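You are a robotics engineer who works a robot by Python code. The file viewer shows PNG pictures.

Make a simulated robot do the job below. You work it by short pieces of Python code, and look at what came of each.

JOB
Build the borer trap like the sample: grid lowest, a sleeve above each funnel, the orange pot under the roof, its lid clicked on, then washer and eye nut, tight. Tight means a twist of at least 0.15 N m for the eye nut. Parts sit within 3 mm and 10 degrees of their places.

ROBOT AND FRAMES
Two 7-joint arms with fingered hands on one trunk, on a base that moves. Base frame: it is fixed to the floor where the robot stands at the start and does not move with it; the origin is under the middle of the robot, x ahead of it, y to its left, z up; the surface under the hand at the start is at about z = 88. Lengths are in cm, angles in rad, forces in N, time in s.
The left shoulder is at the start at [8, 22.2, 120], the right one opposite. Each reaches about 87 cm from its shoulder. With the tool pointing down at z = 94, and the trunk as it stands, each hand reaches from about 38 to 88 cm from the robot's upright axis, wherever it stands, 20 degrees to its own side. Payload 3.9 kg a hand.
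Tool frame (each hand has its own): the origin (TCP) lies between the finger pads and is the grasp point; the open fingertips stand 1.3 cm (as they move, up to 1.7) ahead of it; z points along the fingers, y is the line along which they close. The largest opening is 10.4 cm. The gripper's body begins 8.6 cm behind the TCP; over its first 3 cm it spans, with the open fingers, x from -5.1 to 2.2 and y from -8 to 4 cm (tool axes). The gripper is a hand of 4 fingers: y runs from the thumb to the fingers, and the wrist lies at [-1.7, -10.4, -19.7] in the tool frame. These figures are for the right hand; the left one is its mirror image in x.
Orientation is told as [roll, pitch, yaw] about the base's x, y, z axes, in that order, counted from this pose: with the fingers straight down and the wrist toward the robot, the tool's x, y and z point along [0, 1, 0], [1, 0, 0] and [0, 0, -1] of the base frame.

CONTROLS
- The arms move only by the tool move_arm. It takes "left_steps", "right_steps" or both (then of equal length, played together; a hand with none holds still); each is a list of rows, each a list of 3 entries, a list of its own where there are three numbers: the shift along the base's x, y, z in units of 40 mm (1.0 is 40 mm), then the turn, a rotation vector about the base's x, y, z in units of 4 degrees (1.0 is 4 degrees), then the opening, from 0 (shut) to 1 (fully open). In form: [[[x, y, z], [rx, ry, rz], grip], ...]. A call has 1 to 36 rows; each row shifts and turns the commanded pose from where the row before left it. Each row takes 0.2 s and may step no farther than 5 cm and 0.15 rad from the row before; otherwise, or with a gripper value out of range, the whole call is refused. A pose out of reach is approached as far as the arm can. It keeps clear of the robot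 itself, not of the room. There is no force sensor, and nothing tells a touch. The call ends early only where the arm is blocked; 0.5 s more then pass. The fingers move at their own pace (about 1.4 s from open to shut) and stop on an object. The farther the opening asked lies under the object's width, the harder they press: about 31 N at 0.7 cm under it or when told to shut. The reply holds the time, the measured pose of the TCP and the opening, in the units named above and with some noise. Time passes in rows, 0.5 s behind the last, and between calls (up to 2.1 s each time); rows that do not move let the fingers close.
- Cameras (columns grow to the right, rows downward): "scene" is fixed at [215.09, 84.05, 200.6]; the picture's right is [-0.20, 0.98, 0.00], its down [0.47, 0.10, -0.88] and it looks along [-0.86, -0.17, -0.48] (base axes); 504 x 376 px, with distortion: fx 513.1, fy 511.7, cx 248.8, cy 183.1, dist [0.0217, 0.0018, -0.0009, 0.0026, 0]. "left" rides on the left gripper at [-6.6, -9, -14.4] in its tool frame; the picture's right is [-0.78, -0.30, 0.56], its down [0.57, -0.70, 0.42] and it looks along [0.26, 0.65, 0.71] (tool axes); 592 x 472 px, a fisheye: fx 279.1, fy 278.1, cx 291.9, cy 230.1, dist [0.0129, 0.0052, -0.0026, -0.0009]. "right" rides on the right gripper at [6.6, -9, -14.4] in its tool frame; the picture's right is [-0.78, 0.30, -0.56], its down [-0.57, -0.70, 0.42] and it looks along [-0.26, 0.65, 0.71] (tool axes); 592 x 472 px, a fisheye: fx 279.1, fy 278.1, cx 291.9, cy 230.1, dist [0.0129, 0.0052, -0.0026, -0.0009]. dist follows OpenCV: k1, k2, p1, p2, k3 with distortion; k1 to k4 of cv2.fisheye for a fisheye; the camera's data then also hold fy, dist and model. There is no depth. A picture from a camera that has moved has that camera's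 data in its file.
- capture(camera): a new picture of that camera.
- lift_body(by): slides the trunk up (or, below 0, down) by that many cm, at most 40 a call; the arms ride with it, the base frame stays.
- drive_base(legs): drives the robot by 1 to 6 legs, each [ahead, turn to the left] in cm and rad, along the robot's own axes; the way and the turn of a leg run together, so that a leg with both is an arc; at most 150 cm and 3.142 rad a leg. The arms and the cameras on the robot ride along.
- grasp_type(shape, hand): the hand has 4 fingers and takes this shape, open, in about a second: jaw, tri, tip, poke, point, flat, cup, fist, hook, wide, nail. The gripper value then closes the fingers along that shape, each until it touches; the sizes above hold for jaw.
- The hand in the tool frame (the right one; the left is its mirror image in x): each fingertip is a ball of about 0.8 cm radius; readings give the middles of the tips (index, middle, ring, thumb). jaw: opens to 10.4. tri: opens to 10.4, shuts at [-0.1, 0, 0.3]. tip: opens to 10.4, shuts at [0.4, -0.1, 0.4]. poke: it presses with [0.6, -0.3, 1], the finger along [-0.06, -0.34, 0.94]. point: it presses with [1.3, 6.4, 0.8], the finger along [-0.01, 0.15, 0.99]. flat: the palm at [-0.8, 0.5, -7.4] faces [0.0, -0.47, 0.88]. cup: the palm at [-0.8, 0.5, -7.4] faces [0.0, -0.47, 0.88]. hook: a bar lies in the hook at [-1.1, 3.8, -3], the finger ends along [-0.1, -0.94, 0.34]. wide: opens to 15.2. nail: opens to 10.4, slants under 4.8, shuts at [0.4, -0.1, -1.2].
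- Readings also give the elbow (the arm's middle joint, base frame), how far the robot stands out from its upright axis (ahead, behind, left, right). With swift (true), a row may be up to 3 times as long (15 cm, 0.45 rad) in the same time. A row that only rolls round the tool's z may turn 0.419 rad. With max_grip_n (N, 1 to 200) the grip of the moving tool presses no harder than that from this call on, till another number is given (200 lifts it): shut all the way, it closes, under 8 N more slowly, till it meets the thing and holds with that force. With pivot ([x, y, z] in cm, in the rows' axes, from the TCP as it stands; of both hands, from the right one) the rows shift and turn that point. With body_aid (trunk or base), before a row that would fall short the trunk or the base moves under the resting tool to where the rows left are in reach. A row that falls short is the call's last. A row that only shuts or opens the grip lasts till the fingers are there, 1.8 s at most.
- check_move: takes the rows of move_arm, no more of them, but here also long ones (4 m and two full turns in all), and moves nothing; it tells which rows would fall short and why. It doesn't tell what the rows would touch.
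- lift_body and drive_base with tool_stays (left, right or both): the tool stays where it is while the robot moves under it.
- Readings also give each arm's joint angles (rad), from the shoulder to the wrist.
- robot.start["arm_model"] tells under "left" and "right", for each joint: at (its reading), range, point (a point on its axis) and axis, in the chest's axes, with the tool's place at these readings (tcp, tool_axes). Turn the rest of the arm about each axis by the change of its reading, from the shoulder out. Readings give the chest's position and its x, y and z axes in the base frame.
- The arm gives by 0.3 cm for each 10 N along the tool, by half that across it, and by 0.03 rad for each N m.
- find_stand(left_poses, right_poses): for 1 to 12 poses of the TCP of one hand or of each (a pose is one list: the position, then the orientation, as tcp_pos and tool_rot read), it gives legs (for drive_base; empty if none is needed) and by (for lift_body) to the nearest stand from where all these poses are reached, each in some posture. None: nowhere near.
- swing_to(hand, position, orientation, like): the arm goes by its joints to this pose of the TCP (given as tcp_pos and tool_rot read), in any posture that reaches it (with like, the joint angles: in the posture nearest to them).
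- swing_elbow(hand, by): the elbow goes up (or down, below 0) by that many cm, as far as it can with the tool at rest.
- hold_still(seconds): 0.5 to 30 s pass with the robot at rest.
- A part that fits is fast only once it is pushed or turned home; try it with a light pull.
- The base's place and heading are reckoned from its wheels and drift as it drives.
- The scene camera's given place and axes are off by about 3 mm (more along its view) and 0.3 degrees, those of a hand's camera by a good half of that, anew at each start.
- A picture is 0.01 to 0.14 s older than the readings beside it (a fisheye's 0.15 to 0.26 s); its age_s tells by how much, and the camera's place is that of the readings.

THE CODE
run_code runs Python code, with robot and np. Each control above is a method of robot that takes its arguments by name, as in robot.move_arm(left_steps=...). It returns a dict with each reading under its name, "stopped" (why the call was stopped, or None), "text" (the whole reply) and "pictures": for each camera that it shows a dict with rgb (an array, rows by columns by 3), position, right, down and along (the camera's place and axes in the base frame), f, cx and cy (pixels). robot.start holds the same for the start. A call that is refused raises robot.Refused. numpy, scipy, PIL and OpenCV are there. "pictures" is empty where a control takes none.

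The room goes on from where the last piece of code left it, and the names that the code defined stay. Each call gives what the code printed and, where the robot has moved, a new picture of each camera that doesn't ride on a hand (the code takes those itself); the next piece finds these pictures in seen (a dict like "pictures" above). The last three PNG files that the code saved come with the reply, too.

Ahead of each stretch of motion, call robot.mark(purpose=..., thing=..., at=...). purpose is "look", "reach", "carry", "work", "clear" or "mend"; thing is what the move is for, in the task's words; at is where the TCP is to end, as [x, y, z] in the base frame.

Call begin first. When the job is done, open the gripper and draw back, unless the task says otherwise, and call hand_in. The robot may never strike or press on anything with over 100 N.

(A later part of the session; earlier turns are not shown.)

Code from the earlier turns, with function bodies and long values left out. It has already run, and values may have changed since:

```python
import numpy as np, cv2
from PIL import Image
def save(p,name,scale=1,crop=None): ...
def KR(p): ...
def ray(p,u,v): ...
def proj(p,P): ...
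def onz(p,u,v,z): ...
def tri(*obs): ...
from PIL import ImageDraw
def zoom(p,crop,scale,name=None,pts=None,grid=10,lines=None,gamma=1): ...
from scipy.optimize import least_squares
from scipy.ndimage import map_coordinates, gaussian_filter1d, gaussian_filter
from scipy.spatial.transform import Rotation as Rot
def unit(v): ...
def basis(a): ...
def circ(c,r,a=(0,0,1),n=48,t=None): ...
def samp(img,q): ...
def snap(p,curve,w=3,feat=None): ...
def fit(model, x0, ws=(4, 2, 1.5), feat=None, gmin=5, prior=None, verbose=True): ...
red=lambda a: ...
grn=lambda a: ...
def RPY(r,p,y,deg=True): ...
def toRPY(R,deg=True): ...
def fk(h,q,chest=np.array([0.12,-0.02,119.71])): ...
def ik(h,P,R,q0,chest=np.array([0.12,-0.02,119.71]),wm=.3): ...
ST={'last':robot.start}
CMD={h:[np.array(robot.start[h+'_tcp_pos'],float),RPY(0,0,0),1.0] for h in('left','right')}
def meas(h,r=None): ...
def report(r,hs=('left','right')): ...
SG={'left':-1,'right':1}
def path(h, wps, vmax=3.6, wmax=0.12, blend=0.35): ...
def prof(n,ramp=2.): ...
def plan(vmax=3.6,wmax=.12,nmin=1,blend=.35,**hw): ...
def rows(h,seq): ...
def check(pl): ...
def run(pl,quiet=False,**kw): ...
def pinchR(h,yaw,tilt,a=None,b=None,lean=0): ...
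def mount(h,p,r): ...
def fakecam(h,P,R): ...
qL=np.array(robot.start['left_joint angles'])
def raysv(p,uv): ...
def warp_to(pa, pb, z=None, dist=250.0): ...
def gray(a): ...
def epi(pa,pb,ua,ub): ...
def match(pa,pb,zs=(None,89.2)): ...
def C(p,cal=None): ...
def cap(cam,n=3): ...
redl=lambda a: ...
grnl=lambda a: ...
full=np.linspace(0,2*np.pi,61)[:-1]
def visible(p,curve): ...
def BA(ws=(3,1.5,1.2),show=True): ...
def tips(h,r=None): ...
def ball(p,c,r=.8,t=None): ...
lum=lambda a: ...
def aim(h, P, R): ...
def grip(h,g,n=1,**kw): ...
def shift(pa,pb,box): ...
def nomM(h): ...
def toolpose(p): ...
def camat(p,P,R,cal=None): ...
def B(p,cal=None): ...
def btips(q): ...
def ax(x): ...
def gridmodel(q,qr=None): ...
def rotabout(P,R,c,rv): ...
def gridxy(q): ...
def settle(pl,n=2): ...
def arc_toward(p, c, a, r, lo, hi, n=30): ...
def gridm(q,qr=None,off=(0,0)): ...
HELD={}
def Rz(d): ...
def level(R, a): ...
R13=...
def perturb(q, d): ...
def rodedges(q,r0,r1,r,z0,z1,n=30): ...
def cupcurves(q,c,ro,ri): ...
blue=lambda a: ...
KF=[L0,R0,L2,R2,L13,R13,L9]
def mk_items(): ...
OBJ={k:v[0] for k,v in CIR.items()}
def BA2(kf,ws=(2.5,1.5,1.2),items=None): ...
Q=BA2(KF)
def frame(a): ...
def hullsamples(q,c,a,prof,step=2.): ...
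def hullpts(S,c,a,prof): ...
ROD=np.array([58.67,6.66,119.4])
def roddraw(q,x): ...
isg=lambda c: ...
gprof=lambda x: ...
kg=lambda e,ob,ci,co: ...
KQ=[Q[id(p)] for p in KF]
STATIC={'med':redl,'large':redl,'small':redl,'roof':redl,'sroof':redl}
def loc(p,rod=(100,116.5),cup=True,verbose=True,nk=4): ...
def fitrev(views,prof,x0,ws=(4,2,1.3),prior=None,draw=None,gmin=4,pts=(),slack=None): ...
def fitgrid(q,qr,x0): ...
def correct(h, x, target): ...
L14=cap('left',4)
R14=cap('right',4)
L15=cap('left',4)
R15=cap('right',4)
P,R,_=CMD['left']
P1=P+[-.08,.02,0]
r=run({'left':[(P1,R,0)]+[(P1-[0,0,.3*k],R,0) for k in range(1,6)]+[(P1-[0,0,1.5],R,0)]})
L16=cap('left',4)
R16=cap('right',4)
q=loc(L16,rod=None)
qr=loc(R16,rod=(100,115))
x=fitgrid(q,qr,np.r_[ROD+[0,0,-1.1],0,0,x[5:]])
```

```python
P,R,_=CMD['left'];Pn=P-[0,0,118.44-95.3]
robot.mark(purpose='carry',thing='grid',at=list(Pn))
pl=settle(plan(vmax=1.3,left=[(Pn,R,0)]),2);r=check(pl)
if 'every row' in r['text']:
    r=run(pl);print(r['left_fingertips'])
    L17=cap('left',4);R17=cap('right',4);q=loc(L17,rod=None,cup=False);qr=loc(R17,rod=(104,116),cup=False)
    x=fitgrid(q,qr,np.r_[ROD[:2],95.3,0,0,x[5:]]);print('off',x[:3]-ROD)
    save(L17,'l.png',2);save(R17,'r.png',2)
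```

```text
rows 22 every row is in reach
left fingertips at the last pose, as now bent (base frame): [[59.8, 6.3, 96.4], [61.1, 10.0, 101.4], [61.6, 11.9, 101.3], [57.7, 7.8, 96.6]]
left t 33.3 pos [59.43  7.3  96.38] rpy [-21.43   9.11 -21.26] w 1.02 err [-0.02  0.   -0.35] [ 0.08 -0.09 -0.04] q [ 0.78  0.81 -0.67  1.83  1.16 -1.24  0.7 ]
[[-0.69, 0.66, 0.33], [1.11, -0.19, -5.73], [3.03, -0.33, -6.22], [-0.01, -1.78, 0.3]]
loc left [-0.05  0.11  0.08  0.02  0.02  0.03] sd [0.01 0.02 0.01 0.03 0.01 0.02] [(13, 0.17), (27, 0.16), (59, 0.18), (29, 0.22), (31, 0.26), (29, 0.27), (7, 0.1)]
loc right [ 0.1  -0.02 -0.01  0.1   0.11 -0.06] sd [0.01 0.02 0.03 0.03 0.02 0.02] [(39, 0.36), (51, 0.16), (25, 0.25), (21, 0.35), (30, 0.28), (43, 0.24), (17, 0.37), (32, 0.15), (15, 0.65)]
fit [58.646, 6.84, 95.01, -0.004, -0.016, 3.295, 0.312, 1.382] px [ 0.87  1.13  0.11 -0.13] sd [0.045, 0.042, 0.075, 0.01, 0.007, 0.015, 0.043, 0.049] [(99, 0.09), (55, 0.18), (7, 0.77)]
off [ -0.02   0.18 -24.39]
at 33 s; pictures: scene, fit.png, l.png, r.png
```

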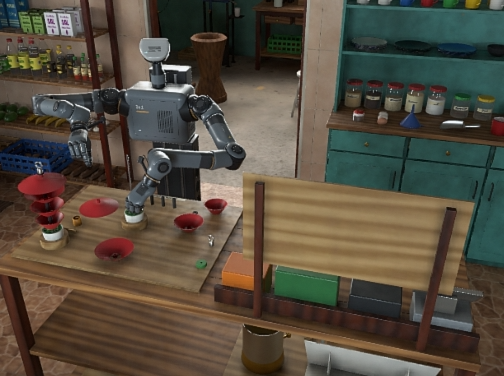

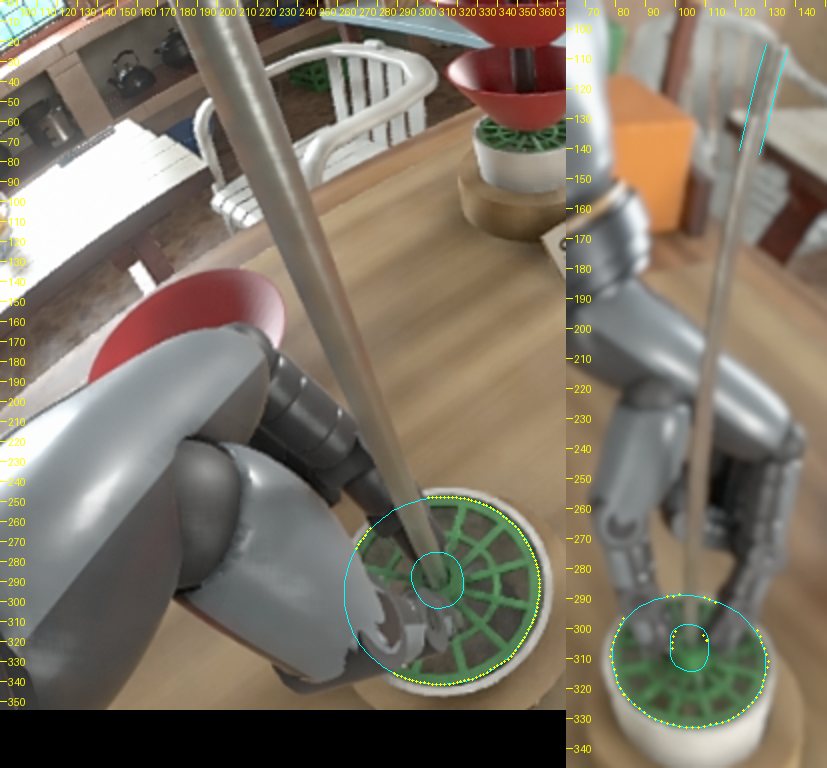

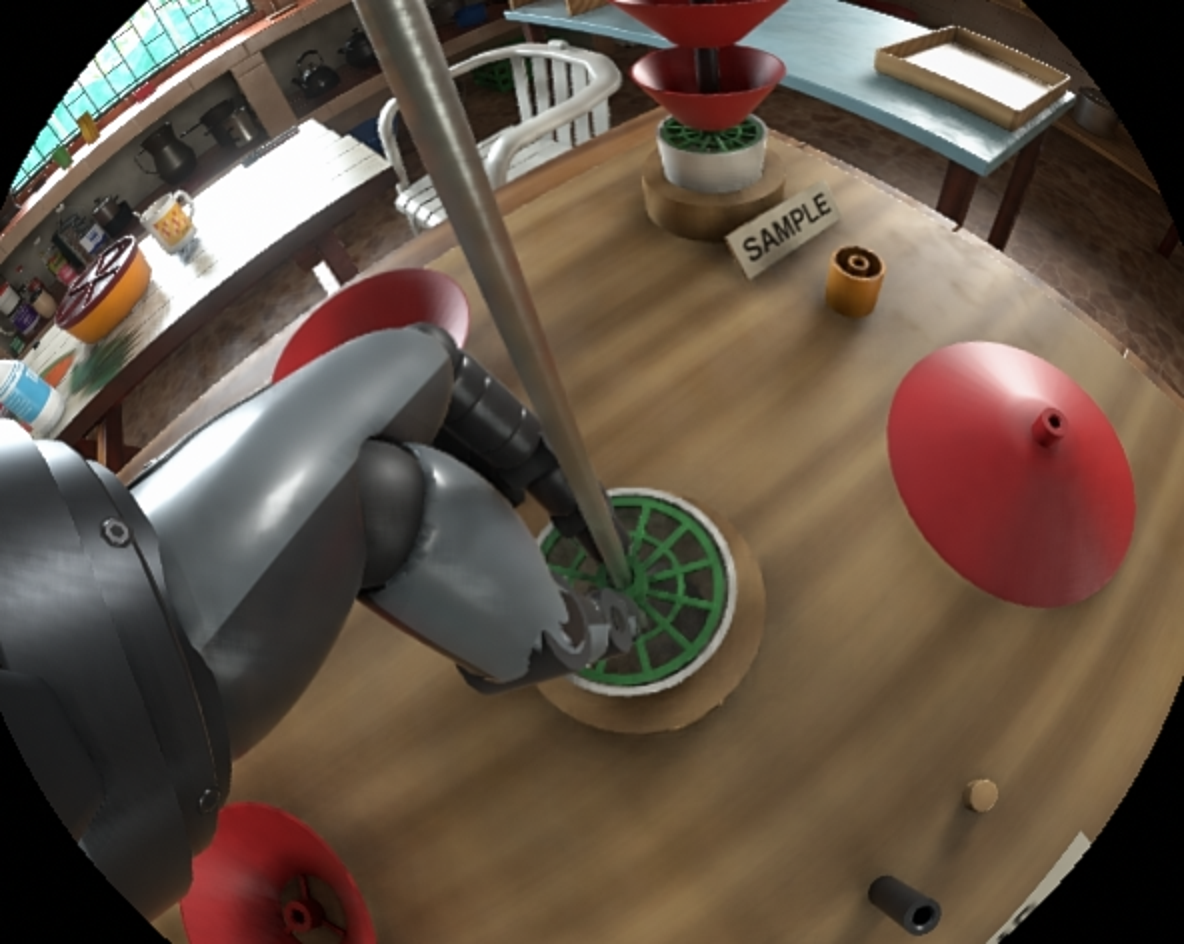

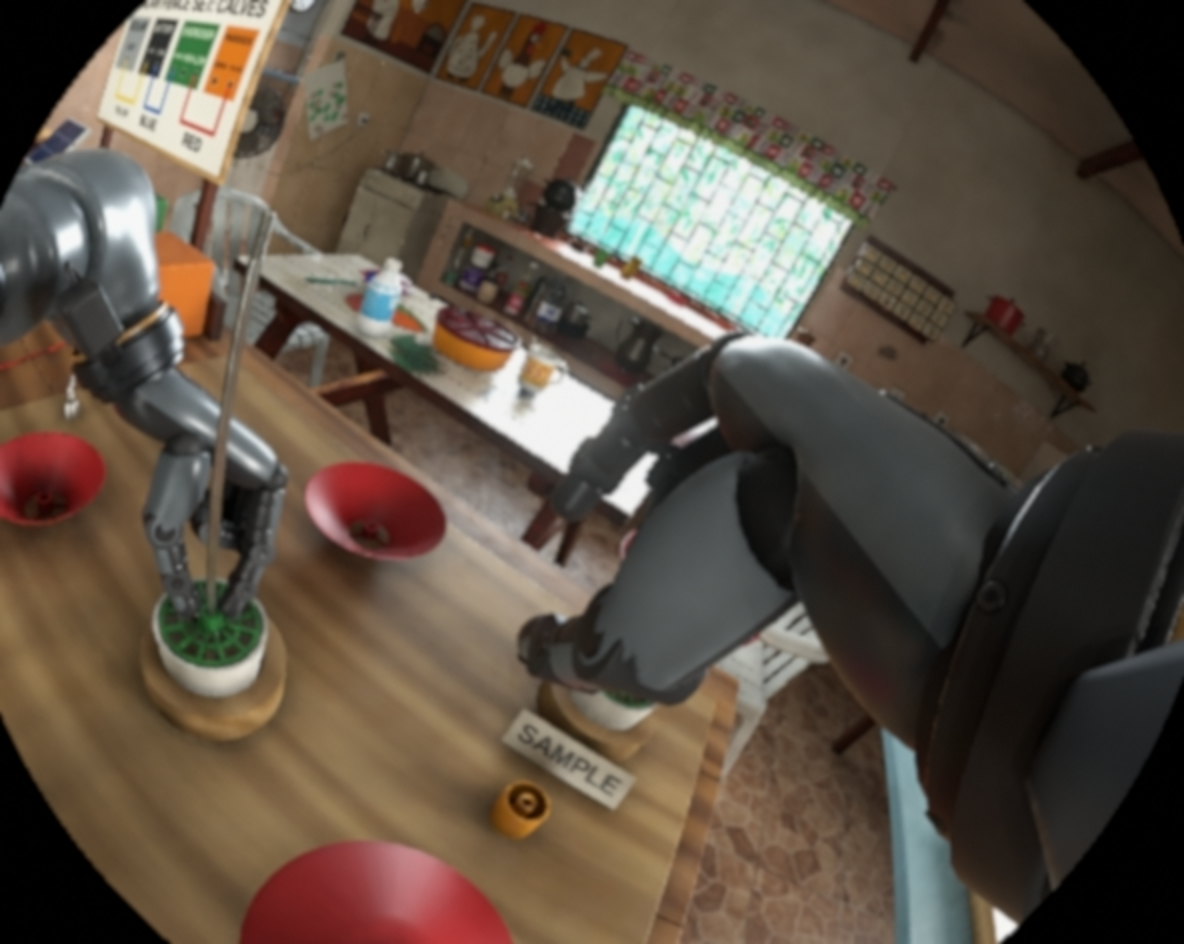

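```python
print([shift(R16,R17,bx).round(2).tolist() for bx in((70,335,150,375),(300,50,430,150),(150,225,230,285),(240,385,280,425),(120,100,145,128))])
FUN={'small':4.8,'med':5.8,'large':6.8};ZB=89.15;FH=3.6
def rimpose(name,c,psi,dal=0,depth=1.3,h='left'):
    Rr=FUN[name];al=np.arctan2(Rr-2.2,FH);f=np.array([np.cos(np.radians(psi)),np.sin(np.radians(psi)),0])
    p=np.array(c)-f*(Rr-.1-depth*np.sin(al))+[0,0,FH-depth*np.cos(al)]
    R=RPY(0,-np.degrees(al)+dal,psi);return p-R@np.array([-.1*SG[h],-.1,.3]),R
qL=np.array(ST['last']['left_joint angles'])
for name,c,psis in(('small',[42.95,35.52,ZB],(-30,-45,-60,-75,-90)),('small',[58.67,6.66,120],(-30,-45,-60)),('small',[58.67,6.66,96],(-30,-45,-60)),('med',[57.48,28.51,ZB],(-20,-45,-60,-75)),('large',[79.94,8.15,ZB],(-30,-45,-60)),('large',[58.67,6.66,120],(-45,-60,-75)),('large',[58.67,6.66,107],(-45,-60,-75))):
    for psi in psis:
        P,R=rimpose(name,c,psi);q_,e,mg=ik('left',P,R,qL);pts=fk('left',q_)[2]
        print(name,c[2],psi,q_,round(e,2),round(mg,2),'elb',pts[3].round(0),'wr',pts[5].round(0))
```

```text
Traceback (most recent call last):
  File "code38", line 2, in <module>
    print([shift(R16,R17,bx).round(2).tolist() for bx in((70,335,150,375),(300,50,430,150),(150,225,230,285),(240,385,280,425),(120,100,145,128))])
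           ~~~~~^^^^^^^^^^^^
  File "code16", line 5, in shift
    cc,W=cv2.findTransformECC(a[y0:y1,x0:x1],b,W,cv2.MOTION_TRANSLATION,(3,100,1e-6),None,3)
         ~~~~~~~~~~~~~~~~~~~~^^^^^^^^^^^^^^^^^^^^^^^^^^^^^^^^^^^^^^^^^^^^^^^^^^^^^^^^^^^^^^^
cv2.error: OpenCV(4.12.0) /io/opencv/modules/video/src/ecc.cpp:589: error: (-7:Iterations do not converge) The algorithm stopped before its convergence. The correlation is going to be minimized. Images may be uncorrelated or non-overlapped in function 'findTransformECC'
at 33 s; pictures: none, as the robot has not moved
```

```python
def shift(pa,pb,box):
    x0,y0,x1,y1=box;a=gaussian_filter(gray(pa['rgb']).astype(float),.7);b=gaussian_filter(gray(pb['rgb']).astype(float),.7)
    Y,X=np.mgrid[y0:y1,x0:x1];A=a[y0:y1,x0:x1]
    def res(d): return (map_coordinates(b,[Y+d[1],X+d[0]],order=3,prefilter=False)*d[2]+d[3]-map_coordinates(a,[Y,X],order=3,prefilter=False)).ravel()
    return least_squares(res,[0.01,0.01,1,0],loss='soft_l1',f_scale=2).x[:2]
print([shift(R16,R17,bx).round(2).tolist() for bx in((70,335,150,375),(300,50,430,150),(150,225,230,285),(240,385,280,425),(128,102,140,128),(140,130,230,190))])
FUN={'small':4.8,'med':5.8,'large':6.8};ZB=89.15;FH=3.6
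def rimpose(name,c,psi,dal=0,depth=1.3,h='left'):
    Rr=FUN[name];al=np.arctan2(Rr-2.2,FH);f=np.array([np.cos(np.radians(psi)),np.sin(np.radians(psi)),0])
    p=np.array(c)-f*(Rr-.1-depth*np.sin(al))+[0,0,FH-depth*np.cos(al)]
    R=RPY(0,-np.degrees(al)+dal,psi);return p-R@np.array([-.1*SG[h],-.1,.3]),R
qL=np.array(ST['last']['left_joint angles'])
for name,c,psis in(('small',[42.95,35.52,ZB],(-30,-45,-60,-75,-90)),('small',[58.67,6.66,120],(-30,-45,-60)),('small',[58.67,6.66,96],(-30,-45,-60)),('med',[57.48,28.51,ZB],(-20,-45,-60,-75)),('large',[79.94,8.15,ZB],(-30,-45,-60)),('large',[58.67,6.66,120],(-45,-60,-75)),('large',[58.67,6.66,107],(-45,-60,-75))):
    for psi in psis:
        P,R=rimpose(name,c,psi);q_,e,mg=ik('left',P,R,qL);pts=fk('left',q_)[2]
        print(name,c[2],psi,q_,round(e,2),round(mg,2),'elb',pts[3].round(0),'wr',pts[5].round(0))
```

```text
[[-0.38, -0.17], [-0.01, 0.01], [-0.04, -0.04], [-0.04, -0.01], [0.19, 0.81], [-0.02, -0.03]]
small 89.15 -30 [-0.57  0.32  0.63  2.31  1.61 -1.1  -0.94] 0.0 0.2 elb [-7. 32. 96.] wr [ 23.  49. 102.]
small 89.15 -45 [-0.35  0.36  0.72  2.11  1.73 -1.45 -1.05] 0.0 0.41 elb [-1. 34. 94.] wr [ 27.  54. 102.]
small 89.15 -60 [-0.28  0.63  0.62  1.87  1.97 -1.54 -1.2 ] 0.0 0.47 elb [ 1. 41. 98.] wr [ 32.  57. 102.]
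small 89.15 -75 [-0.19  0.98  0.36  1.6   2.26 -1.58 -1.43] 0.0 0.42 elb [  5.  47. 104.] wr [ 38.  59. 102.]
small 89.15 -90 [ 0.09  1.17  0.01  1.35  2.43 -1.75 -1.62] 0.0 0.26 elb [ 12.  49. 109.] wr [ 45.  60. 102.]
small 120 -30 [ 0.66  0.58 -0.18  2.38  0.63 -1.42  0.46] 0.0 0.13 elb [ 28.  35. 103.] wr [ 39.  20. 133.]
small 120 -45 [ 0.64  0.81 -0.08  2.28  1.11 -1.17  0.26] 0.0 0.23 elb [ 26.  41. 106.] wr [ 43.  25. 133.]
small 120 -60 [ 0.69  0.82 -0.02  2.09  1.51 -1.17 -0.1 ] 0.0 0.42 elb [ 27.  41. 108.] wr [ 48.  28. 133.]
small 96 -30 [ 0.18  0.91 -0.63  2.27  0.06 -0.62  0.82] 0.0 0.24 elb [ 14.  44. 102.] wr [ 39.  20. 109.]
small 96 -45 [ 0.35  1.2  -0.72  2.2   0.48 -0.27  0.64] 0.0 0.31 elb [ 17.  48. 109.] wr [ 43.  25. 109.]
small 96 -60 [ 0.23  0.74 -0.21  2.08  1.45 -0.84 -0.55] 0.0 0.44 elb [16. 41. 99.] wr [ 48.  28. 109.]
med 89.15 -20 [-0.42  0.87 -0.12  2.12  0.32 -0.04  0.42] 0.0 0.39 elb [ -1.  44. 102.] wr [33. 39. 99.]
med 89.15 -45 [ 0.15  1.57 -0.86  1.82  0.66  0.67  0.53] 0.0 0.7 elb [ 11.  51. 118.] wr [40. 48. 99.]
med 89.15 -60 [ 0.13  0.51  0.44  1.58  1.81 -1.46 -1.22] 0.0 0.54 elb [14. 37. 96.] wr [46. 52. 99.]
med 89.15 -75 [ 0.35  0.83  0.08  1.17  2.18 -1.57 -1.46] 0.0 0.44 elb [ 19.  43. 103.] wr [52. 54. 99.]
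large 89.15 -30 [ 0.46  0.5  -0.54  1.43  0.67 -0.04 -0.01] 0.0 0.9 elb [23. 34. 98.] wr [57. 23. 96.]
large 89.15 -45 [ 0.86  0.8  -1.22  1.15  0.69  0.49  0.54] 0.0 1.11 elb [ 30.  38. 108.] wr [61. 29. 96.]
large 89.15 -60 [ 1.04  0.31  0.36  0.38  1.58 -1.24 -1.7 ] 0.08 0.34 elb [ 35.  27. 109.] wr [67. 33. 96.]
large 120 -45 [ 0.37  0.81 -0.01  2.4   1.05 -0.81  0.2 ] 0.0 0.11 elb [ 20.  42. 103.] wr [ 40.  27. 127.]
large 120 -60 [ 0.47  0.67  0.14  2.18  1.55 -1.02 -0.26] 0.0 0.33 elb [ 23.  39. 102.] wr [ 46.  31. 127.]
large 120 -75 [ 0.64  0.55  0.21  1.89  1.8  -1.32 -0.52] 0.0 0.63 elb [ 27.  36. 103.] wr [ 53.  34. 127.]
large 107 -45 [ 0.17  1.23 -0.44  2.25  0.06 -0.05  1.09] 0.0 0.26 elb [ 13.  49. 109.] wr [ 40.  27. 114.]
large 107 -60 [ 0.2   0.55  0.08  2.17  1.58 -0.96 -0.59] 0.0 0.34 elb [16. 37. 96.] wr [ 46.  31. 114.]
large 107 -75 [ 0.4   0.46  0.17  1.87  1.8  -1.3  -0.8 ] 0.0 0.64 elb [22. 34. 97.] wr [ 53.  34. 114.]
at 33 s; pictures: none, as the robot has not moved
```

```python
QR_OBS=Q[id(R13)]
P,R,_=CMD['left'];lf=np.array([np.cos(np.radians(58)),np.sin(np.radians(58)),0])
W1=(np.array([55,24,106.]),RPY(-10,-8,-38))
robot.mark(purpose='clear',thing='grid',at=list(W1[0]))
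r=run({'left':[(P,R,.28)]},quiet=True)
pl=plan(vmax=3,left=[(P+[0,0,1.6]+lf*.6,R,.3),(P+lf*7+[0,0,5],R,.4),(*W1,.6)])
r=check(pl)
if 'every row' in r['text']:
    r=run(pl)
    robot.mark(purpose='reach',thing='small funnel',at=list(rimpose('small',[42.95,35.52,ZB],-60)[0]))
    r=robot.grasp_type(shape='tri',hand='left');ST['last']=r;CMD['left'][2]=1.;print(r['left_fingertips'])
    L18=cap('left');R18=cap('right');save(L18,'l.png',2)
    zoom(R18,(60,270,160,380),7,'a.png',gamma=.8)
```

```text
rows 10 every row is in reach
left fingertips at the last pose, as now bent (base frame): [[56.0, 21.9, 105.9], [55.4, 26.1, 110.2], [56.3, 27.9, 110.6], [53.1, 25.4, 105.2]]
left t 37.2 pos [ 54.85  23.9  105.93] rpy [ -9.85  -7.62 -38.16] w 6.16 err [-0.15 -0.1  -0.07] [ 0.35  0.21 -0.14] q [ 0.37  1.23 -0.1   2.08  1.58 -1.16  0.05]
[[-1.24, 5.69, 0.29], [1.07, 5.47, 0.44], [2.96, -0.65, -5.36], [-0.04, -5.85, 0.1]]
at 42 s; pictures: scene, l.png, a.png
```

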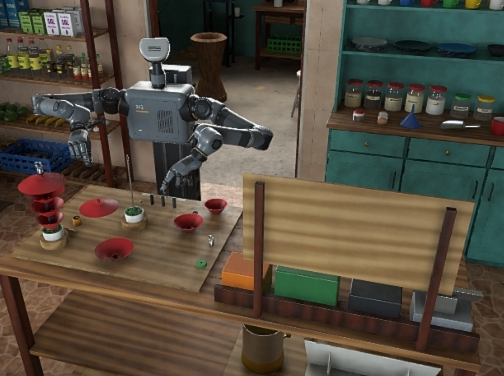

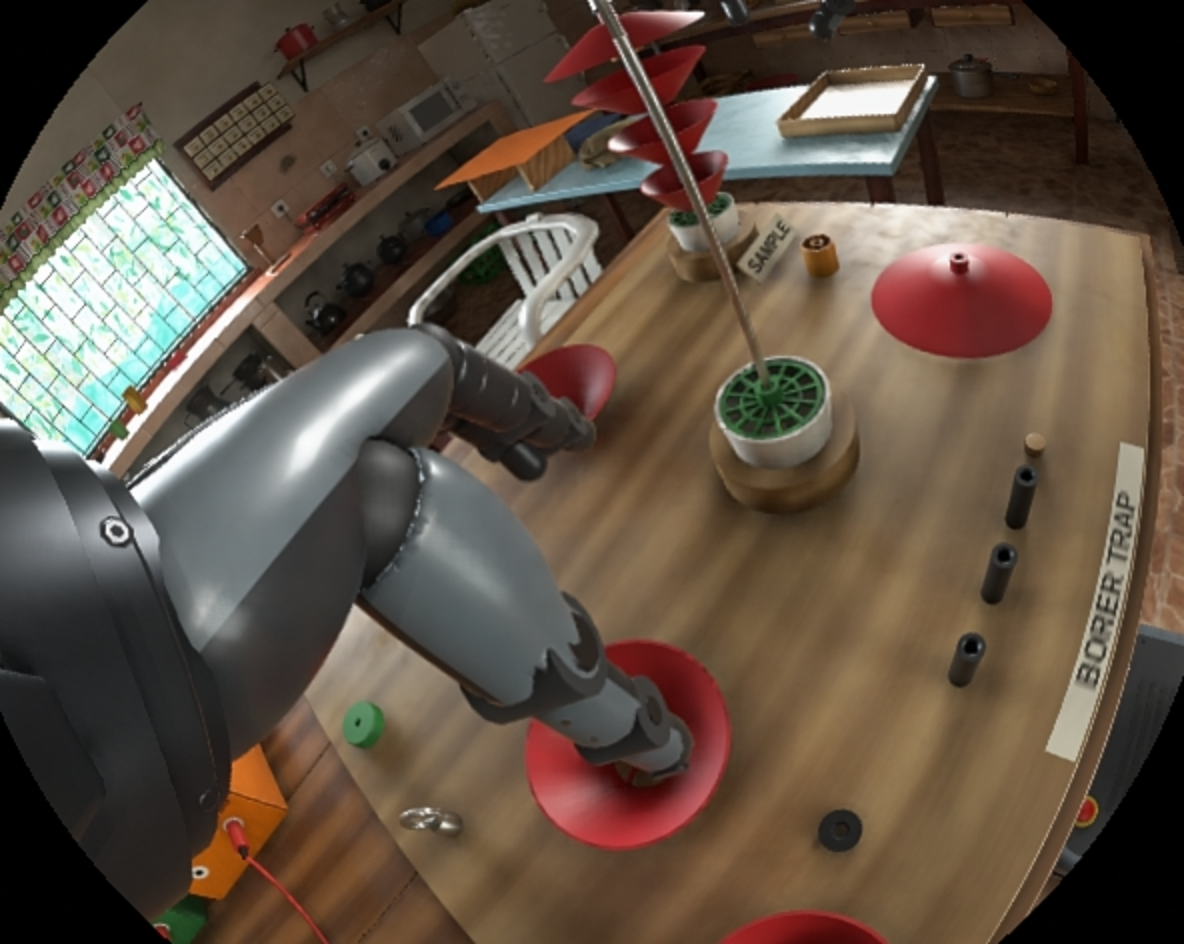

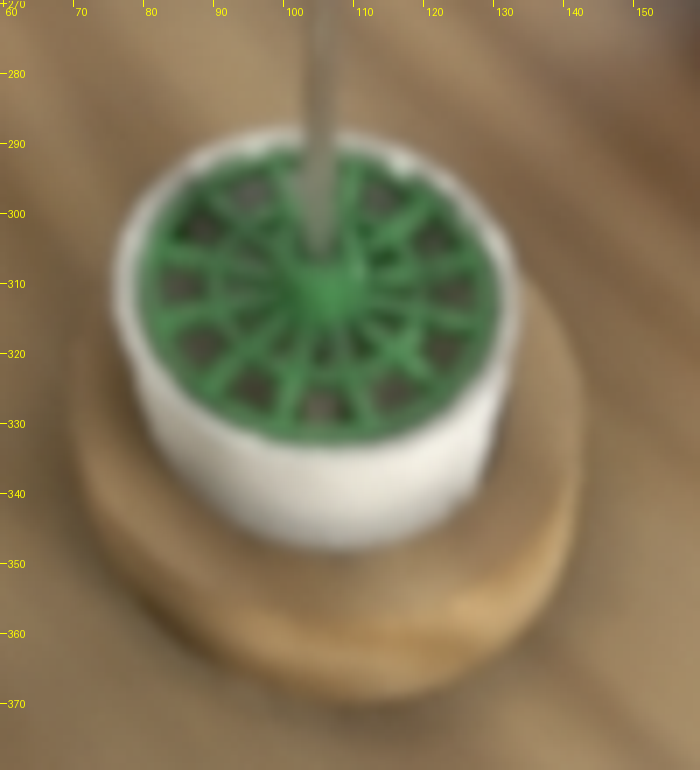

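```python
print([shift(R13,R18,bx).round(2).tolist() for bx in((75,338,140,352),(70,352,150,375),(300,50,430,150),(150,225,230,285),(240,385,280,425),(128,102,140,128),(108,190,120,240))])
def withpic(q,p): o=dict(q);o['rgb']=p['rgb'];o['rd']=p['rd'];return o
STATIC.pop('small',None)
q=loc(L18,rod=None,cup=False);qr=withpic(QR_OBS,R18)
def fitrod(vs,x0=None):
    x0=np.r_[ROD[:2],ROD[:2]] if x0 is None else x0
    return fit(lambda x:[(p,c) for p,z0,z1 in vs for c in rodedges(p,np.array([x[0],x[1],95.]),np.array([x[2],x[3],119.4]),.31,z0,z1,40)],x0,(2.5,1.5,1.2),gmin=3)
x=fitrod([(q,97,117),(qr,99.5,116.5)]);print(x)
ls=lambda p:rodedges(p,np.array([x[0],x[1],95.]),np.array([x[2],x[3],119.4]),.31,96,119.4)
zoom(q,(280,0,440,250),4,'a.png',lines=ls(q),gamma=.8);zoom(qr,(70,90,160,330),5,'b.png',lines=ls(qr),gamma=.8)
zoom(q,(400,215,540,440),5,'c.png',gamma=.7)
```

```text
[[-0.46, -0.28], [0.14, -0.02], [0.02, 0.06], [0.11, 0.11], [0.06, 0.03], [-1.62, -0.3], [-1.35, -0.99]]
loc left [ 0.04  0.12  0.07 -0.01  0.03 -0.02] sd [0.01 0.02 0.02 0.03 0.02 0.01] [(35, 0.15), (25, 0.37), (58, 0.1), (44, 0.45), (21, 0.27), (9, 0.35), (49, 0.1), (45, 0.29)]
   n 139 med res 0.24
[58.5   6.85 58.69  6.68]
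at 42 s; pictures: a.png, b.png, c.png
```

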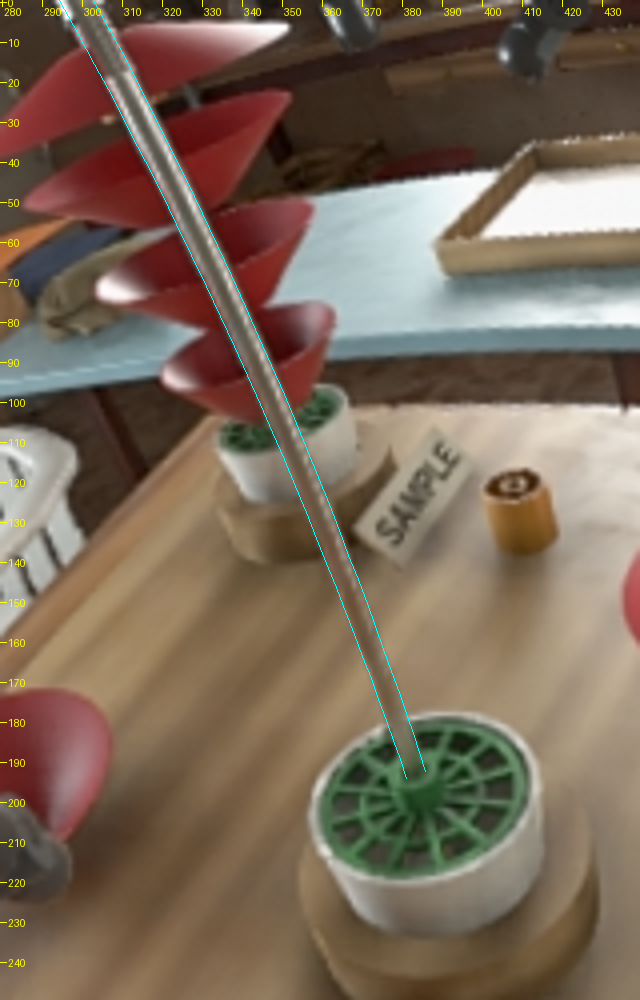

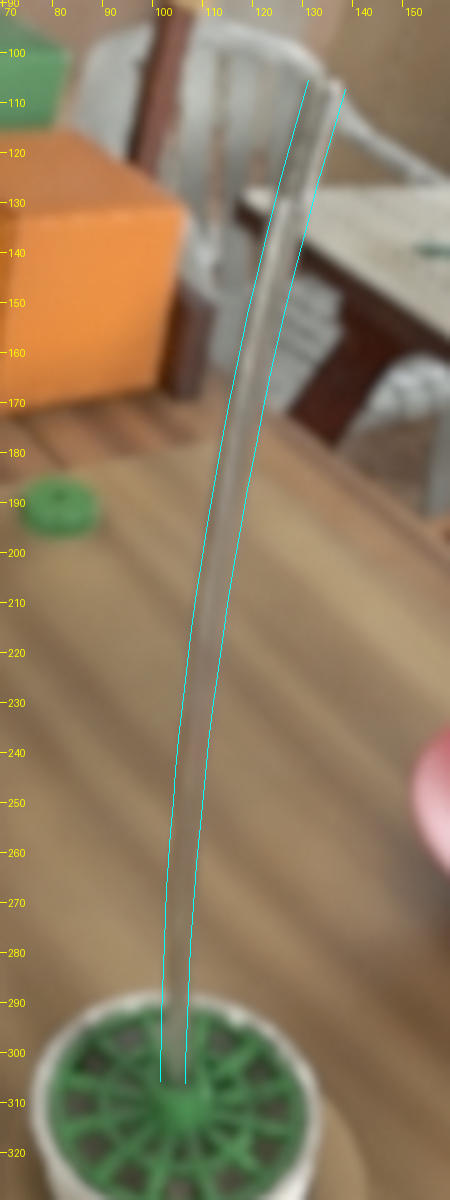

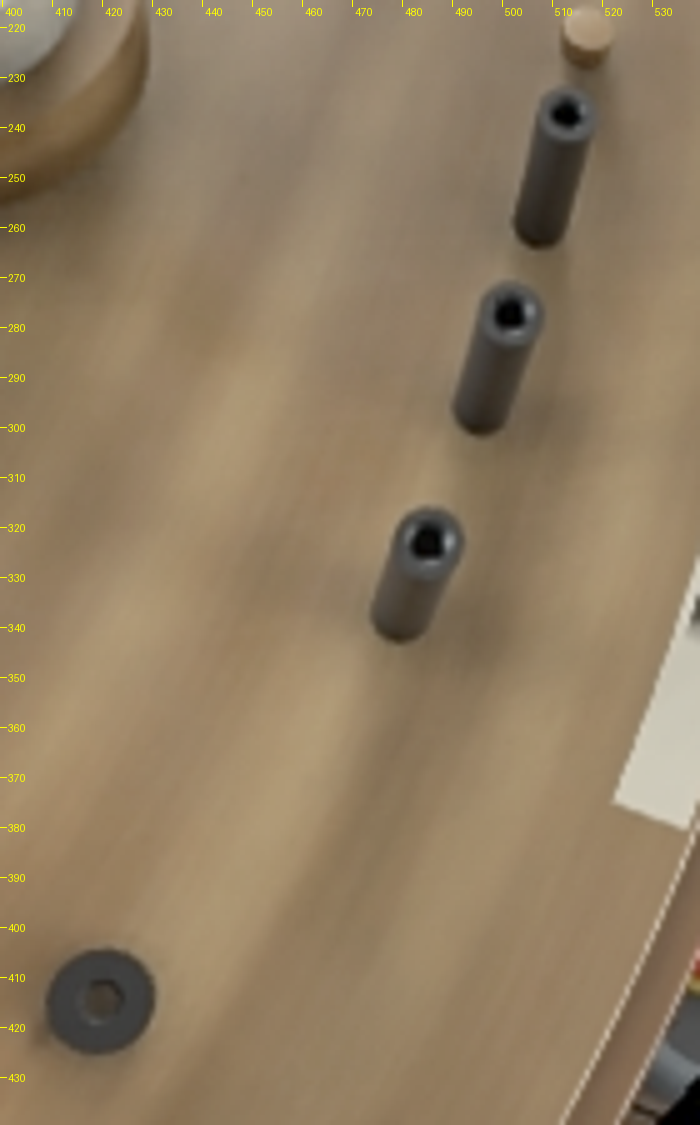

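```python
KQ.append(q)
cs=np.array([42.95,35.52,ZB]);Pf,Rf=rimpose('small',cs,-60)
Pp=Pf-Rf[:,2]*4
pl=settle(plan(left=[(Pp+[1,-1,5],Rf,.3),(Pp,Rf,.28)]),1)
r=check(pl)
if 'every row' in r['text']:
    r=run(pl);print(r['left_fingertips'],r['left_elbow'])
    L19=cap('left');save(L19,'l.png',2)
    q=B(L19);t=btips(q)
    isr=lambda c:(c[:,0]>c[:,1]*1.45)&(c[:,0]>c[:,2]*1.35)
    kr=lambda e,ob,ci,co:isr(ci)&~isr(co)
    fprof=lambda Rr:(lambda x:[[(2.2,0),(Rr,FH)]])
    x=fitrev([(q,0,redl,kr)],fprof(4.8),np.r_[cs,0,0],(5,3,1.5),prior=lambda x:[x[3]/.002,x[4]/.002],draw=lambda q,x:[ball(q,t[i]) for i in(0,1,3)],slack=[.01])
```

```text
rows 11 every row is in reach
left fingertips at the last pose, as now bent (base frame): [[41.0, 36.2, 98.2], [43.1, 37.1, 98.3], [40.4, 45.7, 99.1], [37.3, 45.2, 91.5]]
left t 46.5 pos [39.68 40.73 95.  ] rpy [  0.17 -35.87 -60.28] w 3.06 err [ 0.   -0.26 -0.24] [ 0.04 -0.14 -0.17] q [-0.35  0.75  0.66  1.86  2.1  -1.51 -1.2 ]
[[-0.86, 2.17, 0.39], [1.11, 2.26, 0.44], [2.96, -0.65, -5.36], [0.05, -2.29, 0.28]] [-0.08, 43.1, 100.63]
fit [43.084, 35.184, 89.092, -0.0, -0.0] px [-0. -0.] sd [0.036, 0.045, 0.026, 0.002, 0.002] [(72, 0.11)]
at 46 s; pictures: scene, l.png, fit.png
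```

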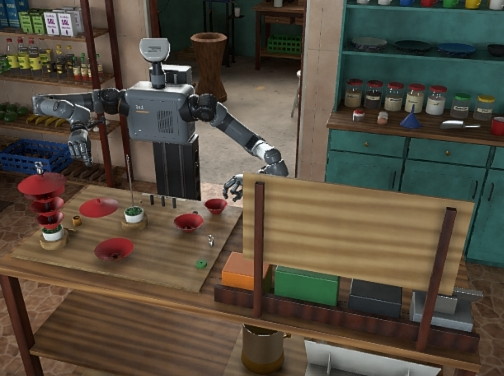

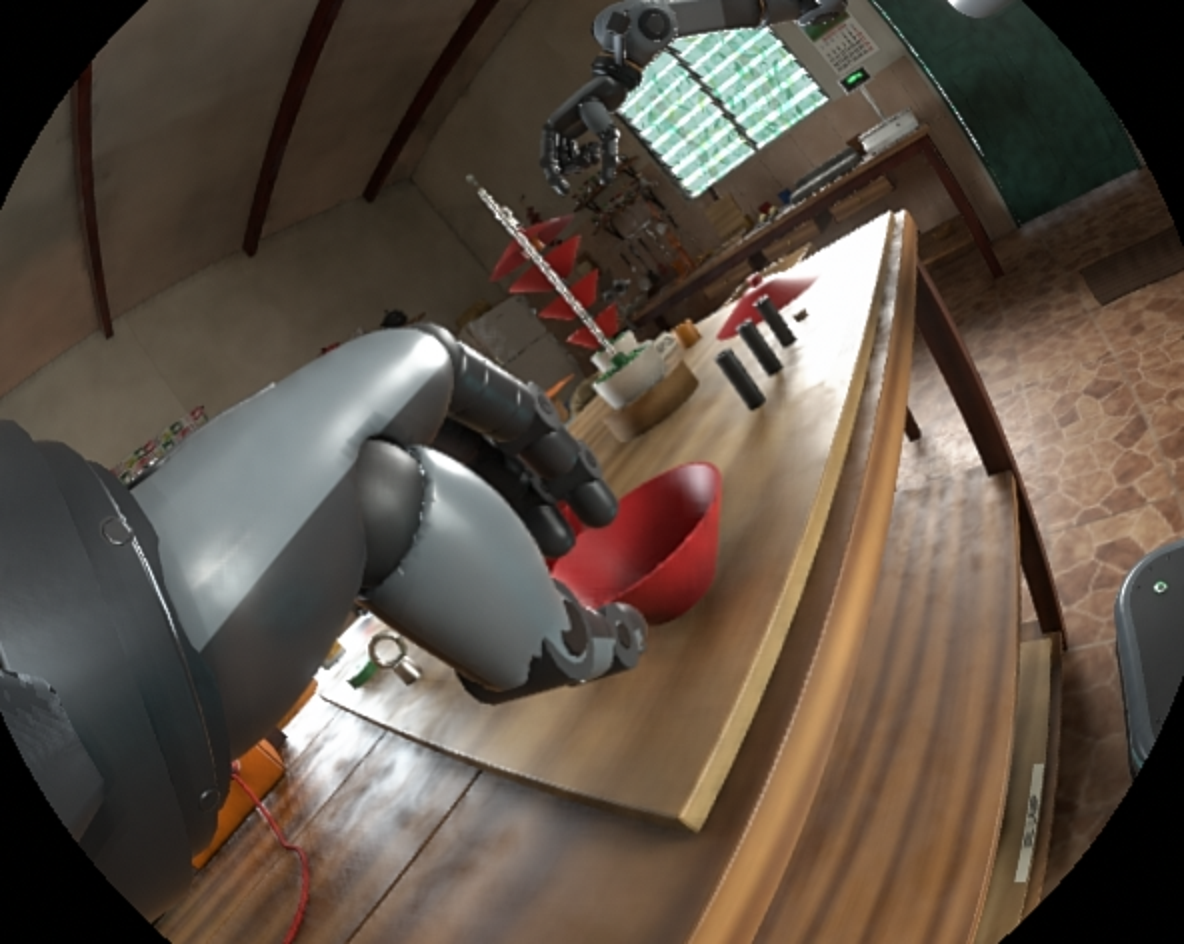

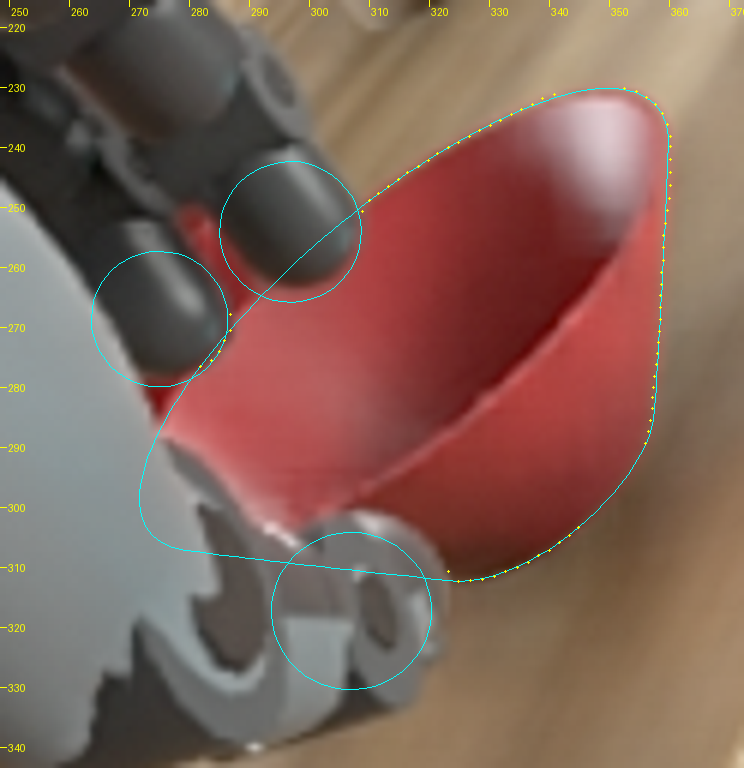

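```python
Pf,Rf=rimpose('small',[43.0,35.42,89.13],-60)
P,R=aim('left',Pf,Rf);P=P*.5+Pf*.5+[0,0,.05]
pl=plan(vmax=1.5,left=[(P-R[:,2]*2,R,.21),(P,R,.2)])
pl['left']+=[(P,R,.2),(P,R,0),(P,R,0),(P,R,0)]
r=run(pl,max_grip_n=18);print(r['left_fingertips'])
L20=cap('left');q=B(L20);t=btips(q)
x=fitrev([(q,0,redl,kr)],fprof(4.8),np.r_[43.08,35.2,89.1,0,0],(6,3,1.5),draw=lambda q,x:[ball(q,t[i]) for i in(0,1,3)],slack=[.01])
```

```text
left t 49.6 pos [40.61 38.8  91.99] rpy [  0.17 -35.87 -60.28] w 0.0 err [-0.28 -0.19 -0.16] [ 0.09 -0.27 -0.35] q [-0.33  0.71  0.58  1.86  2.04 -1.46 -1.24]
[[-0.73, 0.56, 0.45], [1.12, 0.58, 0.35], [3.04, -0.73, -5.92], [0.0, -0.85, 0.2]]
fit [42.915, 35.335, 89.14, 0.004, -0.004] px [-0.  0.] sd [0.374, 0.526, 0.178, 0.004, 0.009] [(53, 0.07)]
at 50 s; pictures: scene, fit.png
```

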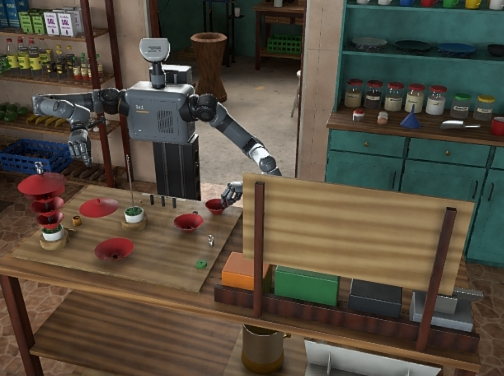

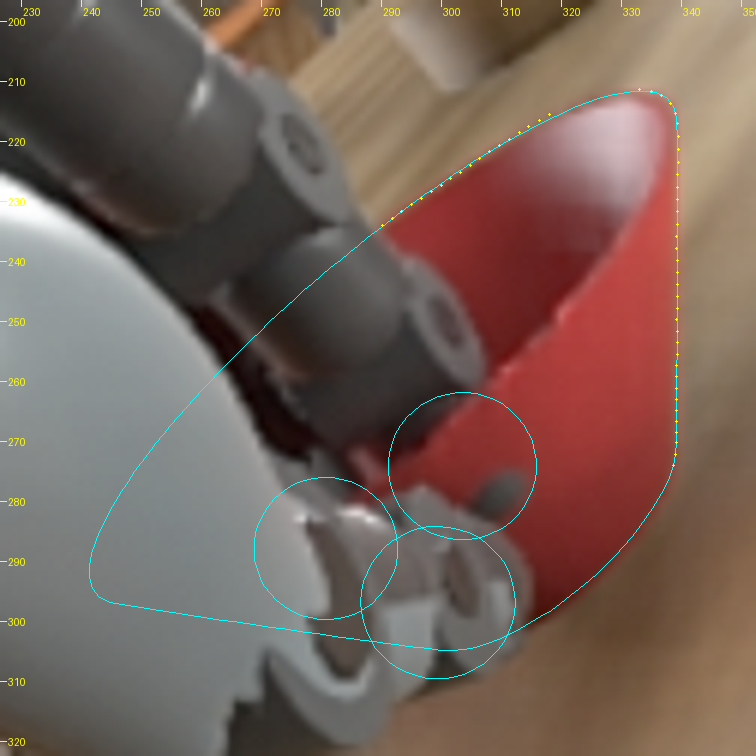

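```python
def intool(q,x): return q['R'].T@(x[:3]-q['P']),q['R'].T@ax(x)
def fromtool(q,c,a):
    aw=q['R']@a;return np.r_[q['P']+q['R']@c,aw[:2]/aw[2]]
h0=intool(q,x);print(h0)
robot.mark(purpose='carry',thing='small funnel',at=[56.7,10,123.5])
P,R,_=CMD['left']
r=run(settle(plan(vmax=1.8,left=[(P+[0.3,-.5,6],R,0)]),1));print(r['left_fingertips'])
L21=cap('left');q=B(L21);t=btips(q)
x=fitrev([(q,0,redl,kr)],fprof(4.8),fromtool(q,*h0),(8,3,1.5),draw=lambda q,x:[ball(q,t[i]) for i in(0,1,3)],slack=[.01],prior=lambda x:(x[:3]-fromtool(q,*h0)[:3])/.3)
print(intool(q,x))
```

```text
(array([0.27, 1.77, 4.7 ]), array([ 0.  ,  0.59, -0.81]))
left t 51.1 pos [41.19 38.58 98.08] rpy [  0.29 -35.81 -60.33] w 0.0 err [-0.    0.09 -0.07] [ 0.18 -0.32 -0.34] q [-0.33  0.78  0.66  1.94  2.1  -1.45 -1.1 ]
[[-0.73, 0.56, 0.45], [1.12, 0.58, 0.35], [2.97, -0.43, -6.38], [0.0, -0.85, 0.2]]
fit [43.214, 35.432, 95.087, 0.037, -0.056] px [0. 0.] sd [0.158, 0.185, 0.1, 0.006, 0.01] [(65, 0.05)]
(array([0.22, 1.33, 4.66]), array([ 0.01,  0.64, -0.77]))
at 51 s; pictures: scene, fit.png
```

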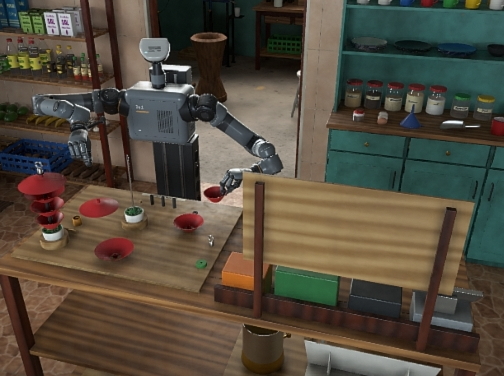

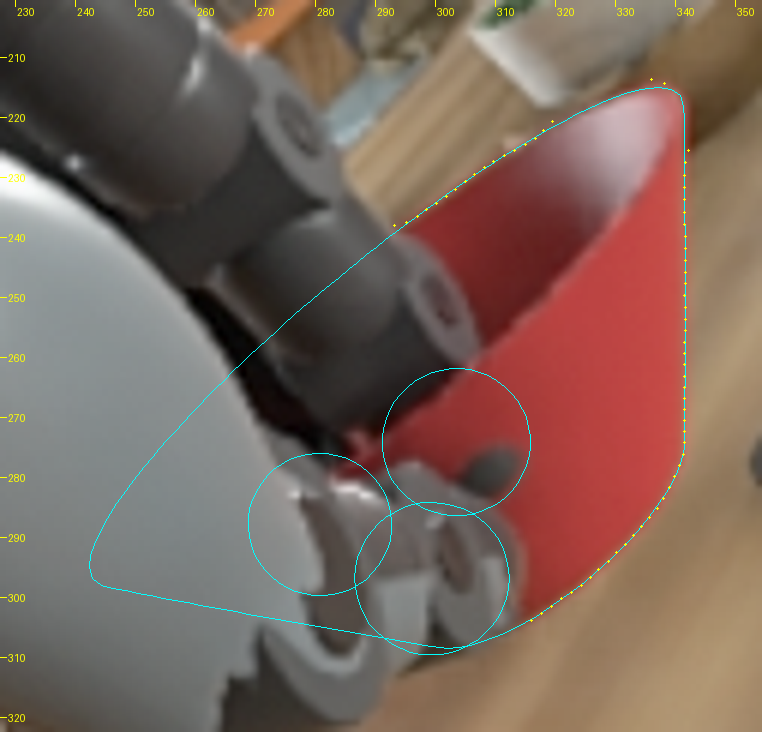

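```python
HELD['left']=intool(q,x);c,a=HELD['left']
ROD=np.array([58.62,6.72,119.4])
R=level(Rz(2)@meas('left')[1],a);P=ROD+[0,0,1.7]-R@c;print(P,toRPY(R))
pl=settle(plan(vmax=3,blend=.5,left=[([46,29,122],R,0),(P+[-2.5,4.5,1.5],R,0),(P,R,0)]),4)
r=check(pl)
if 'every row' in r['text']:
    r=run(pl);print(r['left_fingertips'])
    L22=cap('left',4);R22=cap('right',4);save(L22,'l.png',2)
    print([shift(R13,R22,bx).round(2).tolist() for bx in((70,352,150,375),(300,50,430,150),(150,225,230,285),(240,385,280,425))])
    q=B(L22);qr=withpic(QR_OBS,R22)
    x=fitrev([(q,0,redl,kr),(qr,0,redl,kr)],fprof(4.8),fromtool(q,c,a),(8,3,1.5),draw=roddraw,slack=[1.5,.2]);print(x[:3]-ROD,intool(q,x))
```

```text
[ 56.3    9.99 123.83] [  0.64 -39.72 -58.55]
rows 23 every row is in reach
left fingertips at the last pose, as now bent (base frame): [[56.0, 9.1, 123.7], [57.5, 10.1, 123.8], [56.4, 15.4, 128.3], [56.0, 10.4, 123.0]]
left t 55.8 pos [ 56.24  10.   123.56] rpy [  0.97 -39.71 -58.67] w 0.0 err [-0.06  0.01 -0.27] [ 0.15 -0.21  0.09] q [ 0.72  1.3  -0.25  2.15  1.8  -0.68 -0.1 ]
[[-0.73, 0.56, 0.45], [1.12, 0.58, 0.35], [2.97, -0.43, -6.38], [0.0, -0.85, 0.2]]
[[0.13, 0.03], [0.03, 0.05], [0.12, 0.11], [0.13, 0.05]]
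fit [58.524, 6.917, 120.759, 0.013, -0.008] px [ 2.24 -1.61 -0.11  0.03] sd [0.043, 0.05, 0.018, 0.002, 0.002] [(39, 0.4), (114, 0.16)]
[-0.1   0.2   1.36] (array([0.34, 1.18, 4.57]), array([ 0.02,  0.65, -0.76]))
at 56 s; pictures: scene, l.png, fit.png
```

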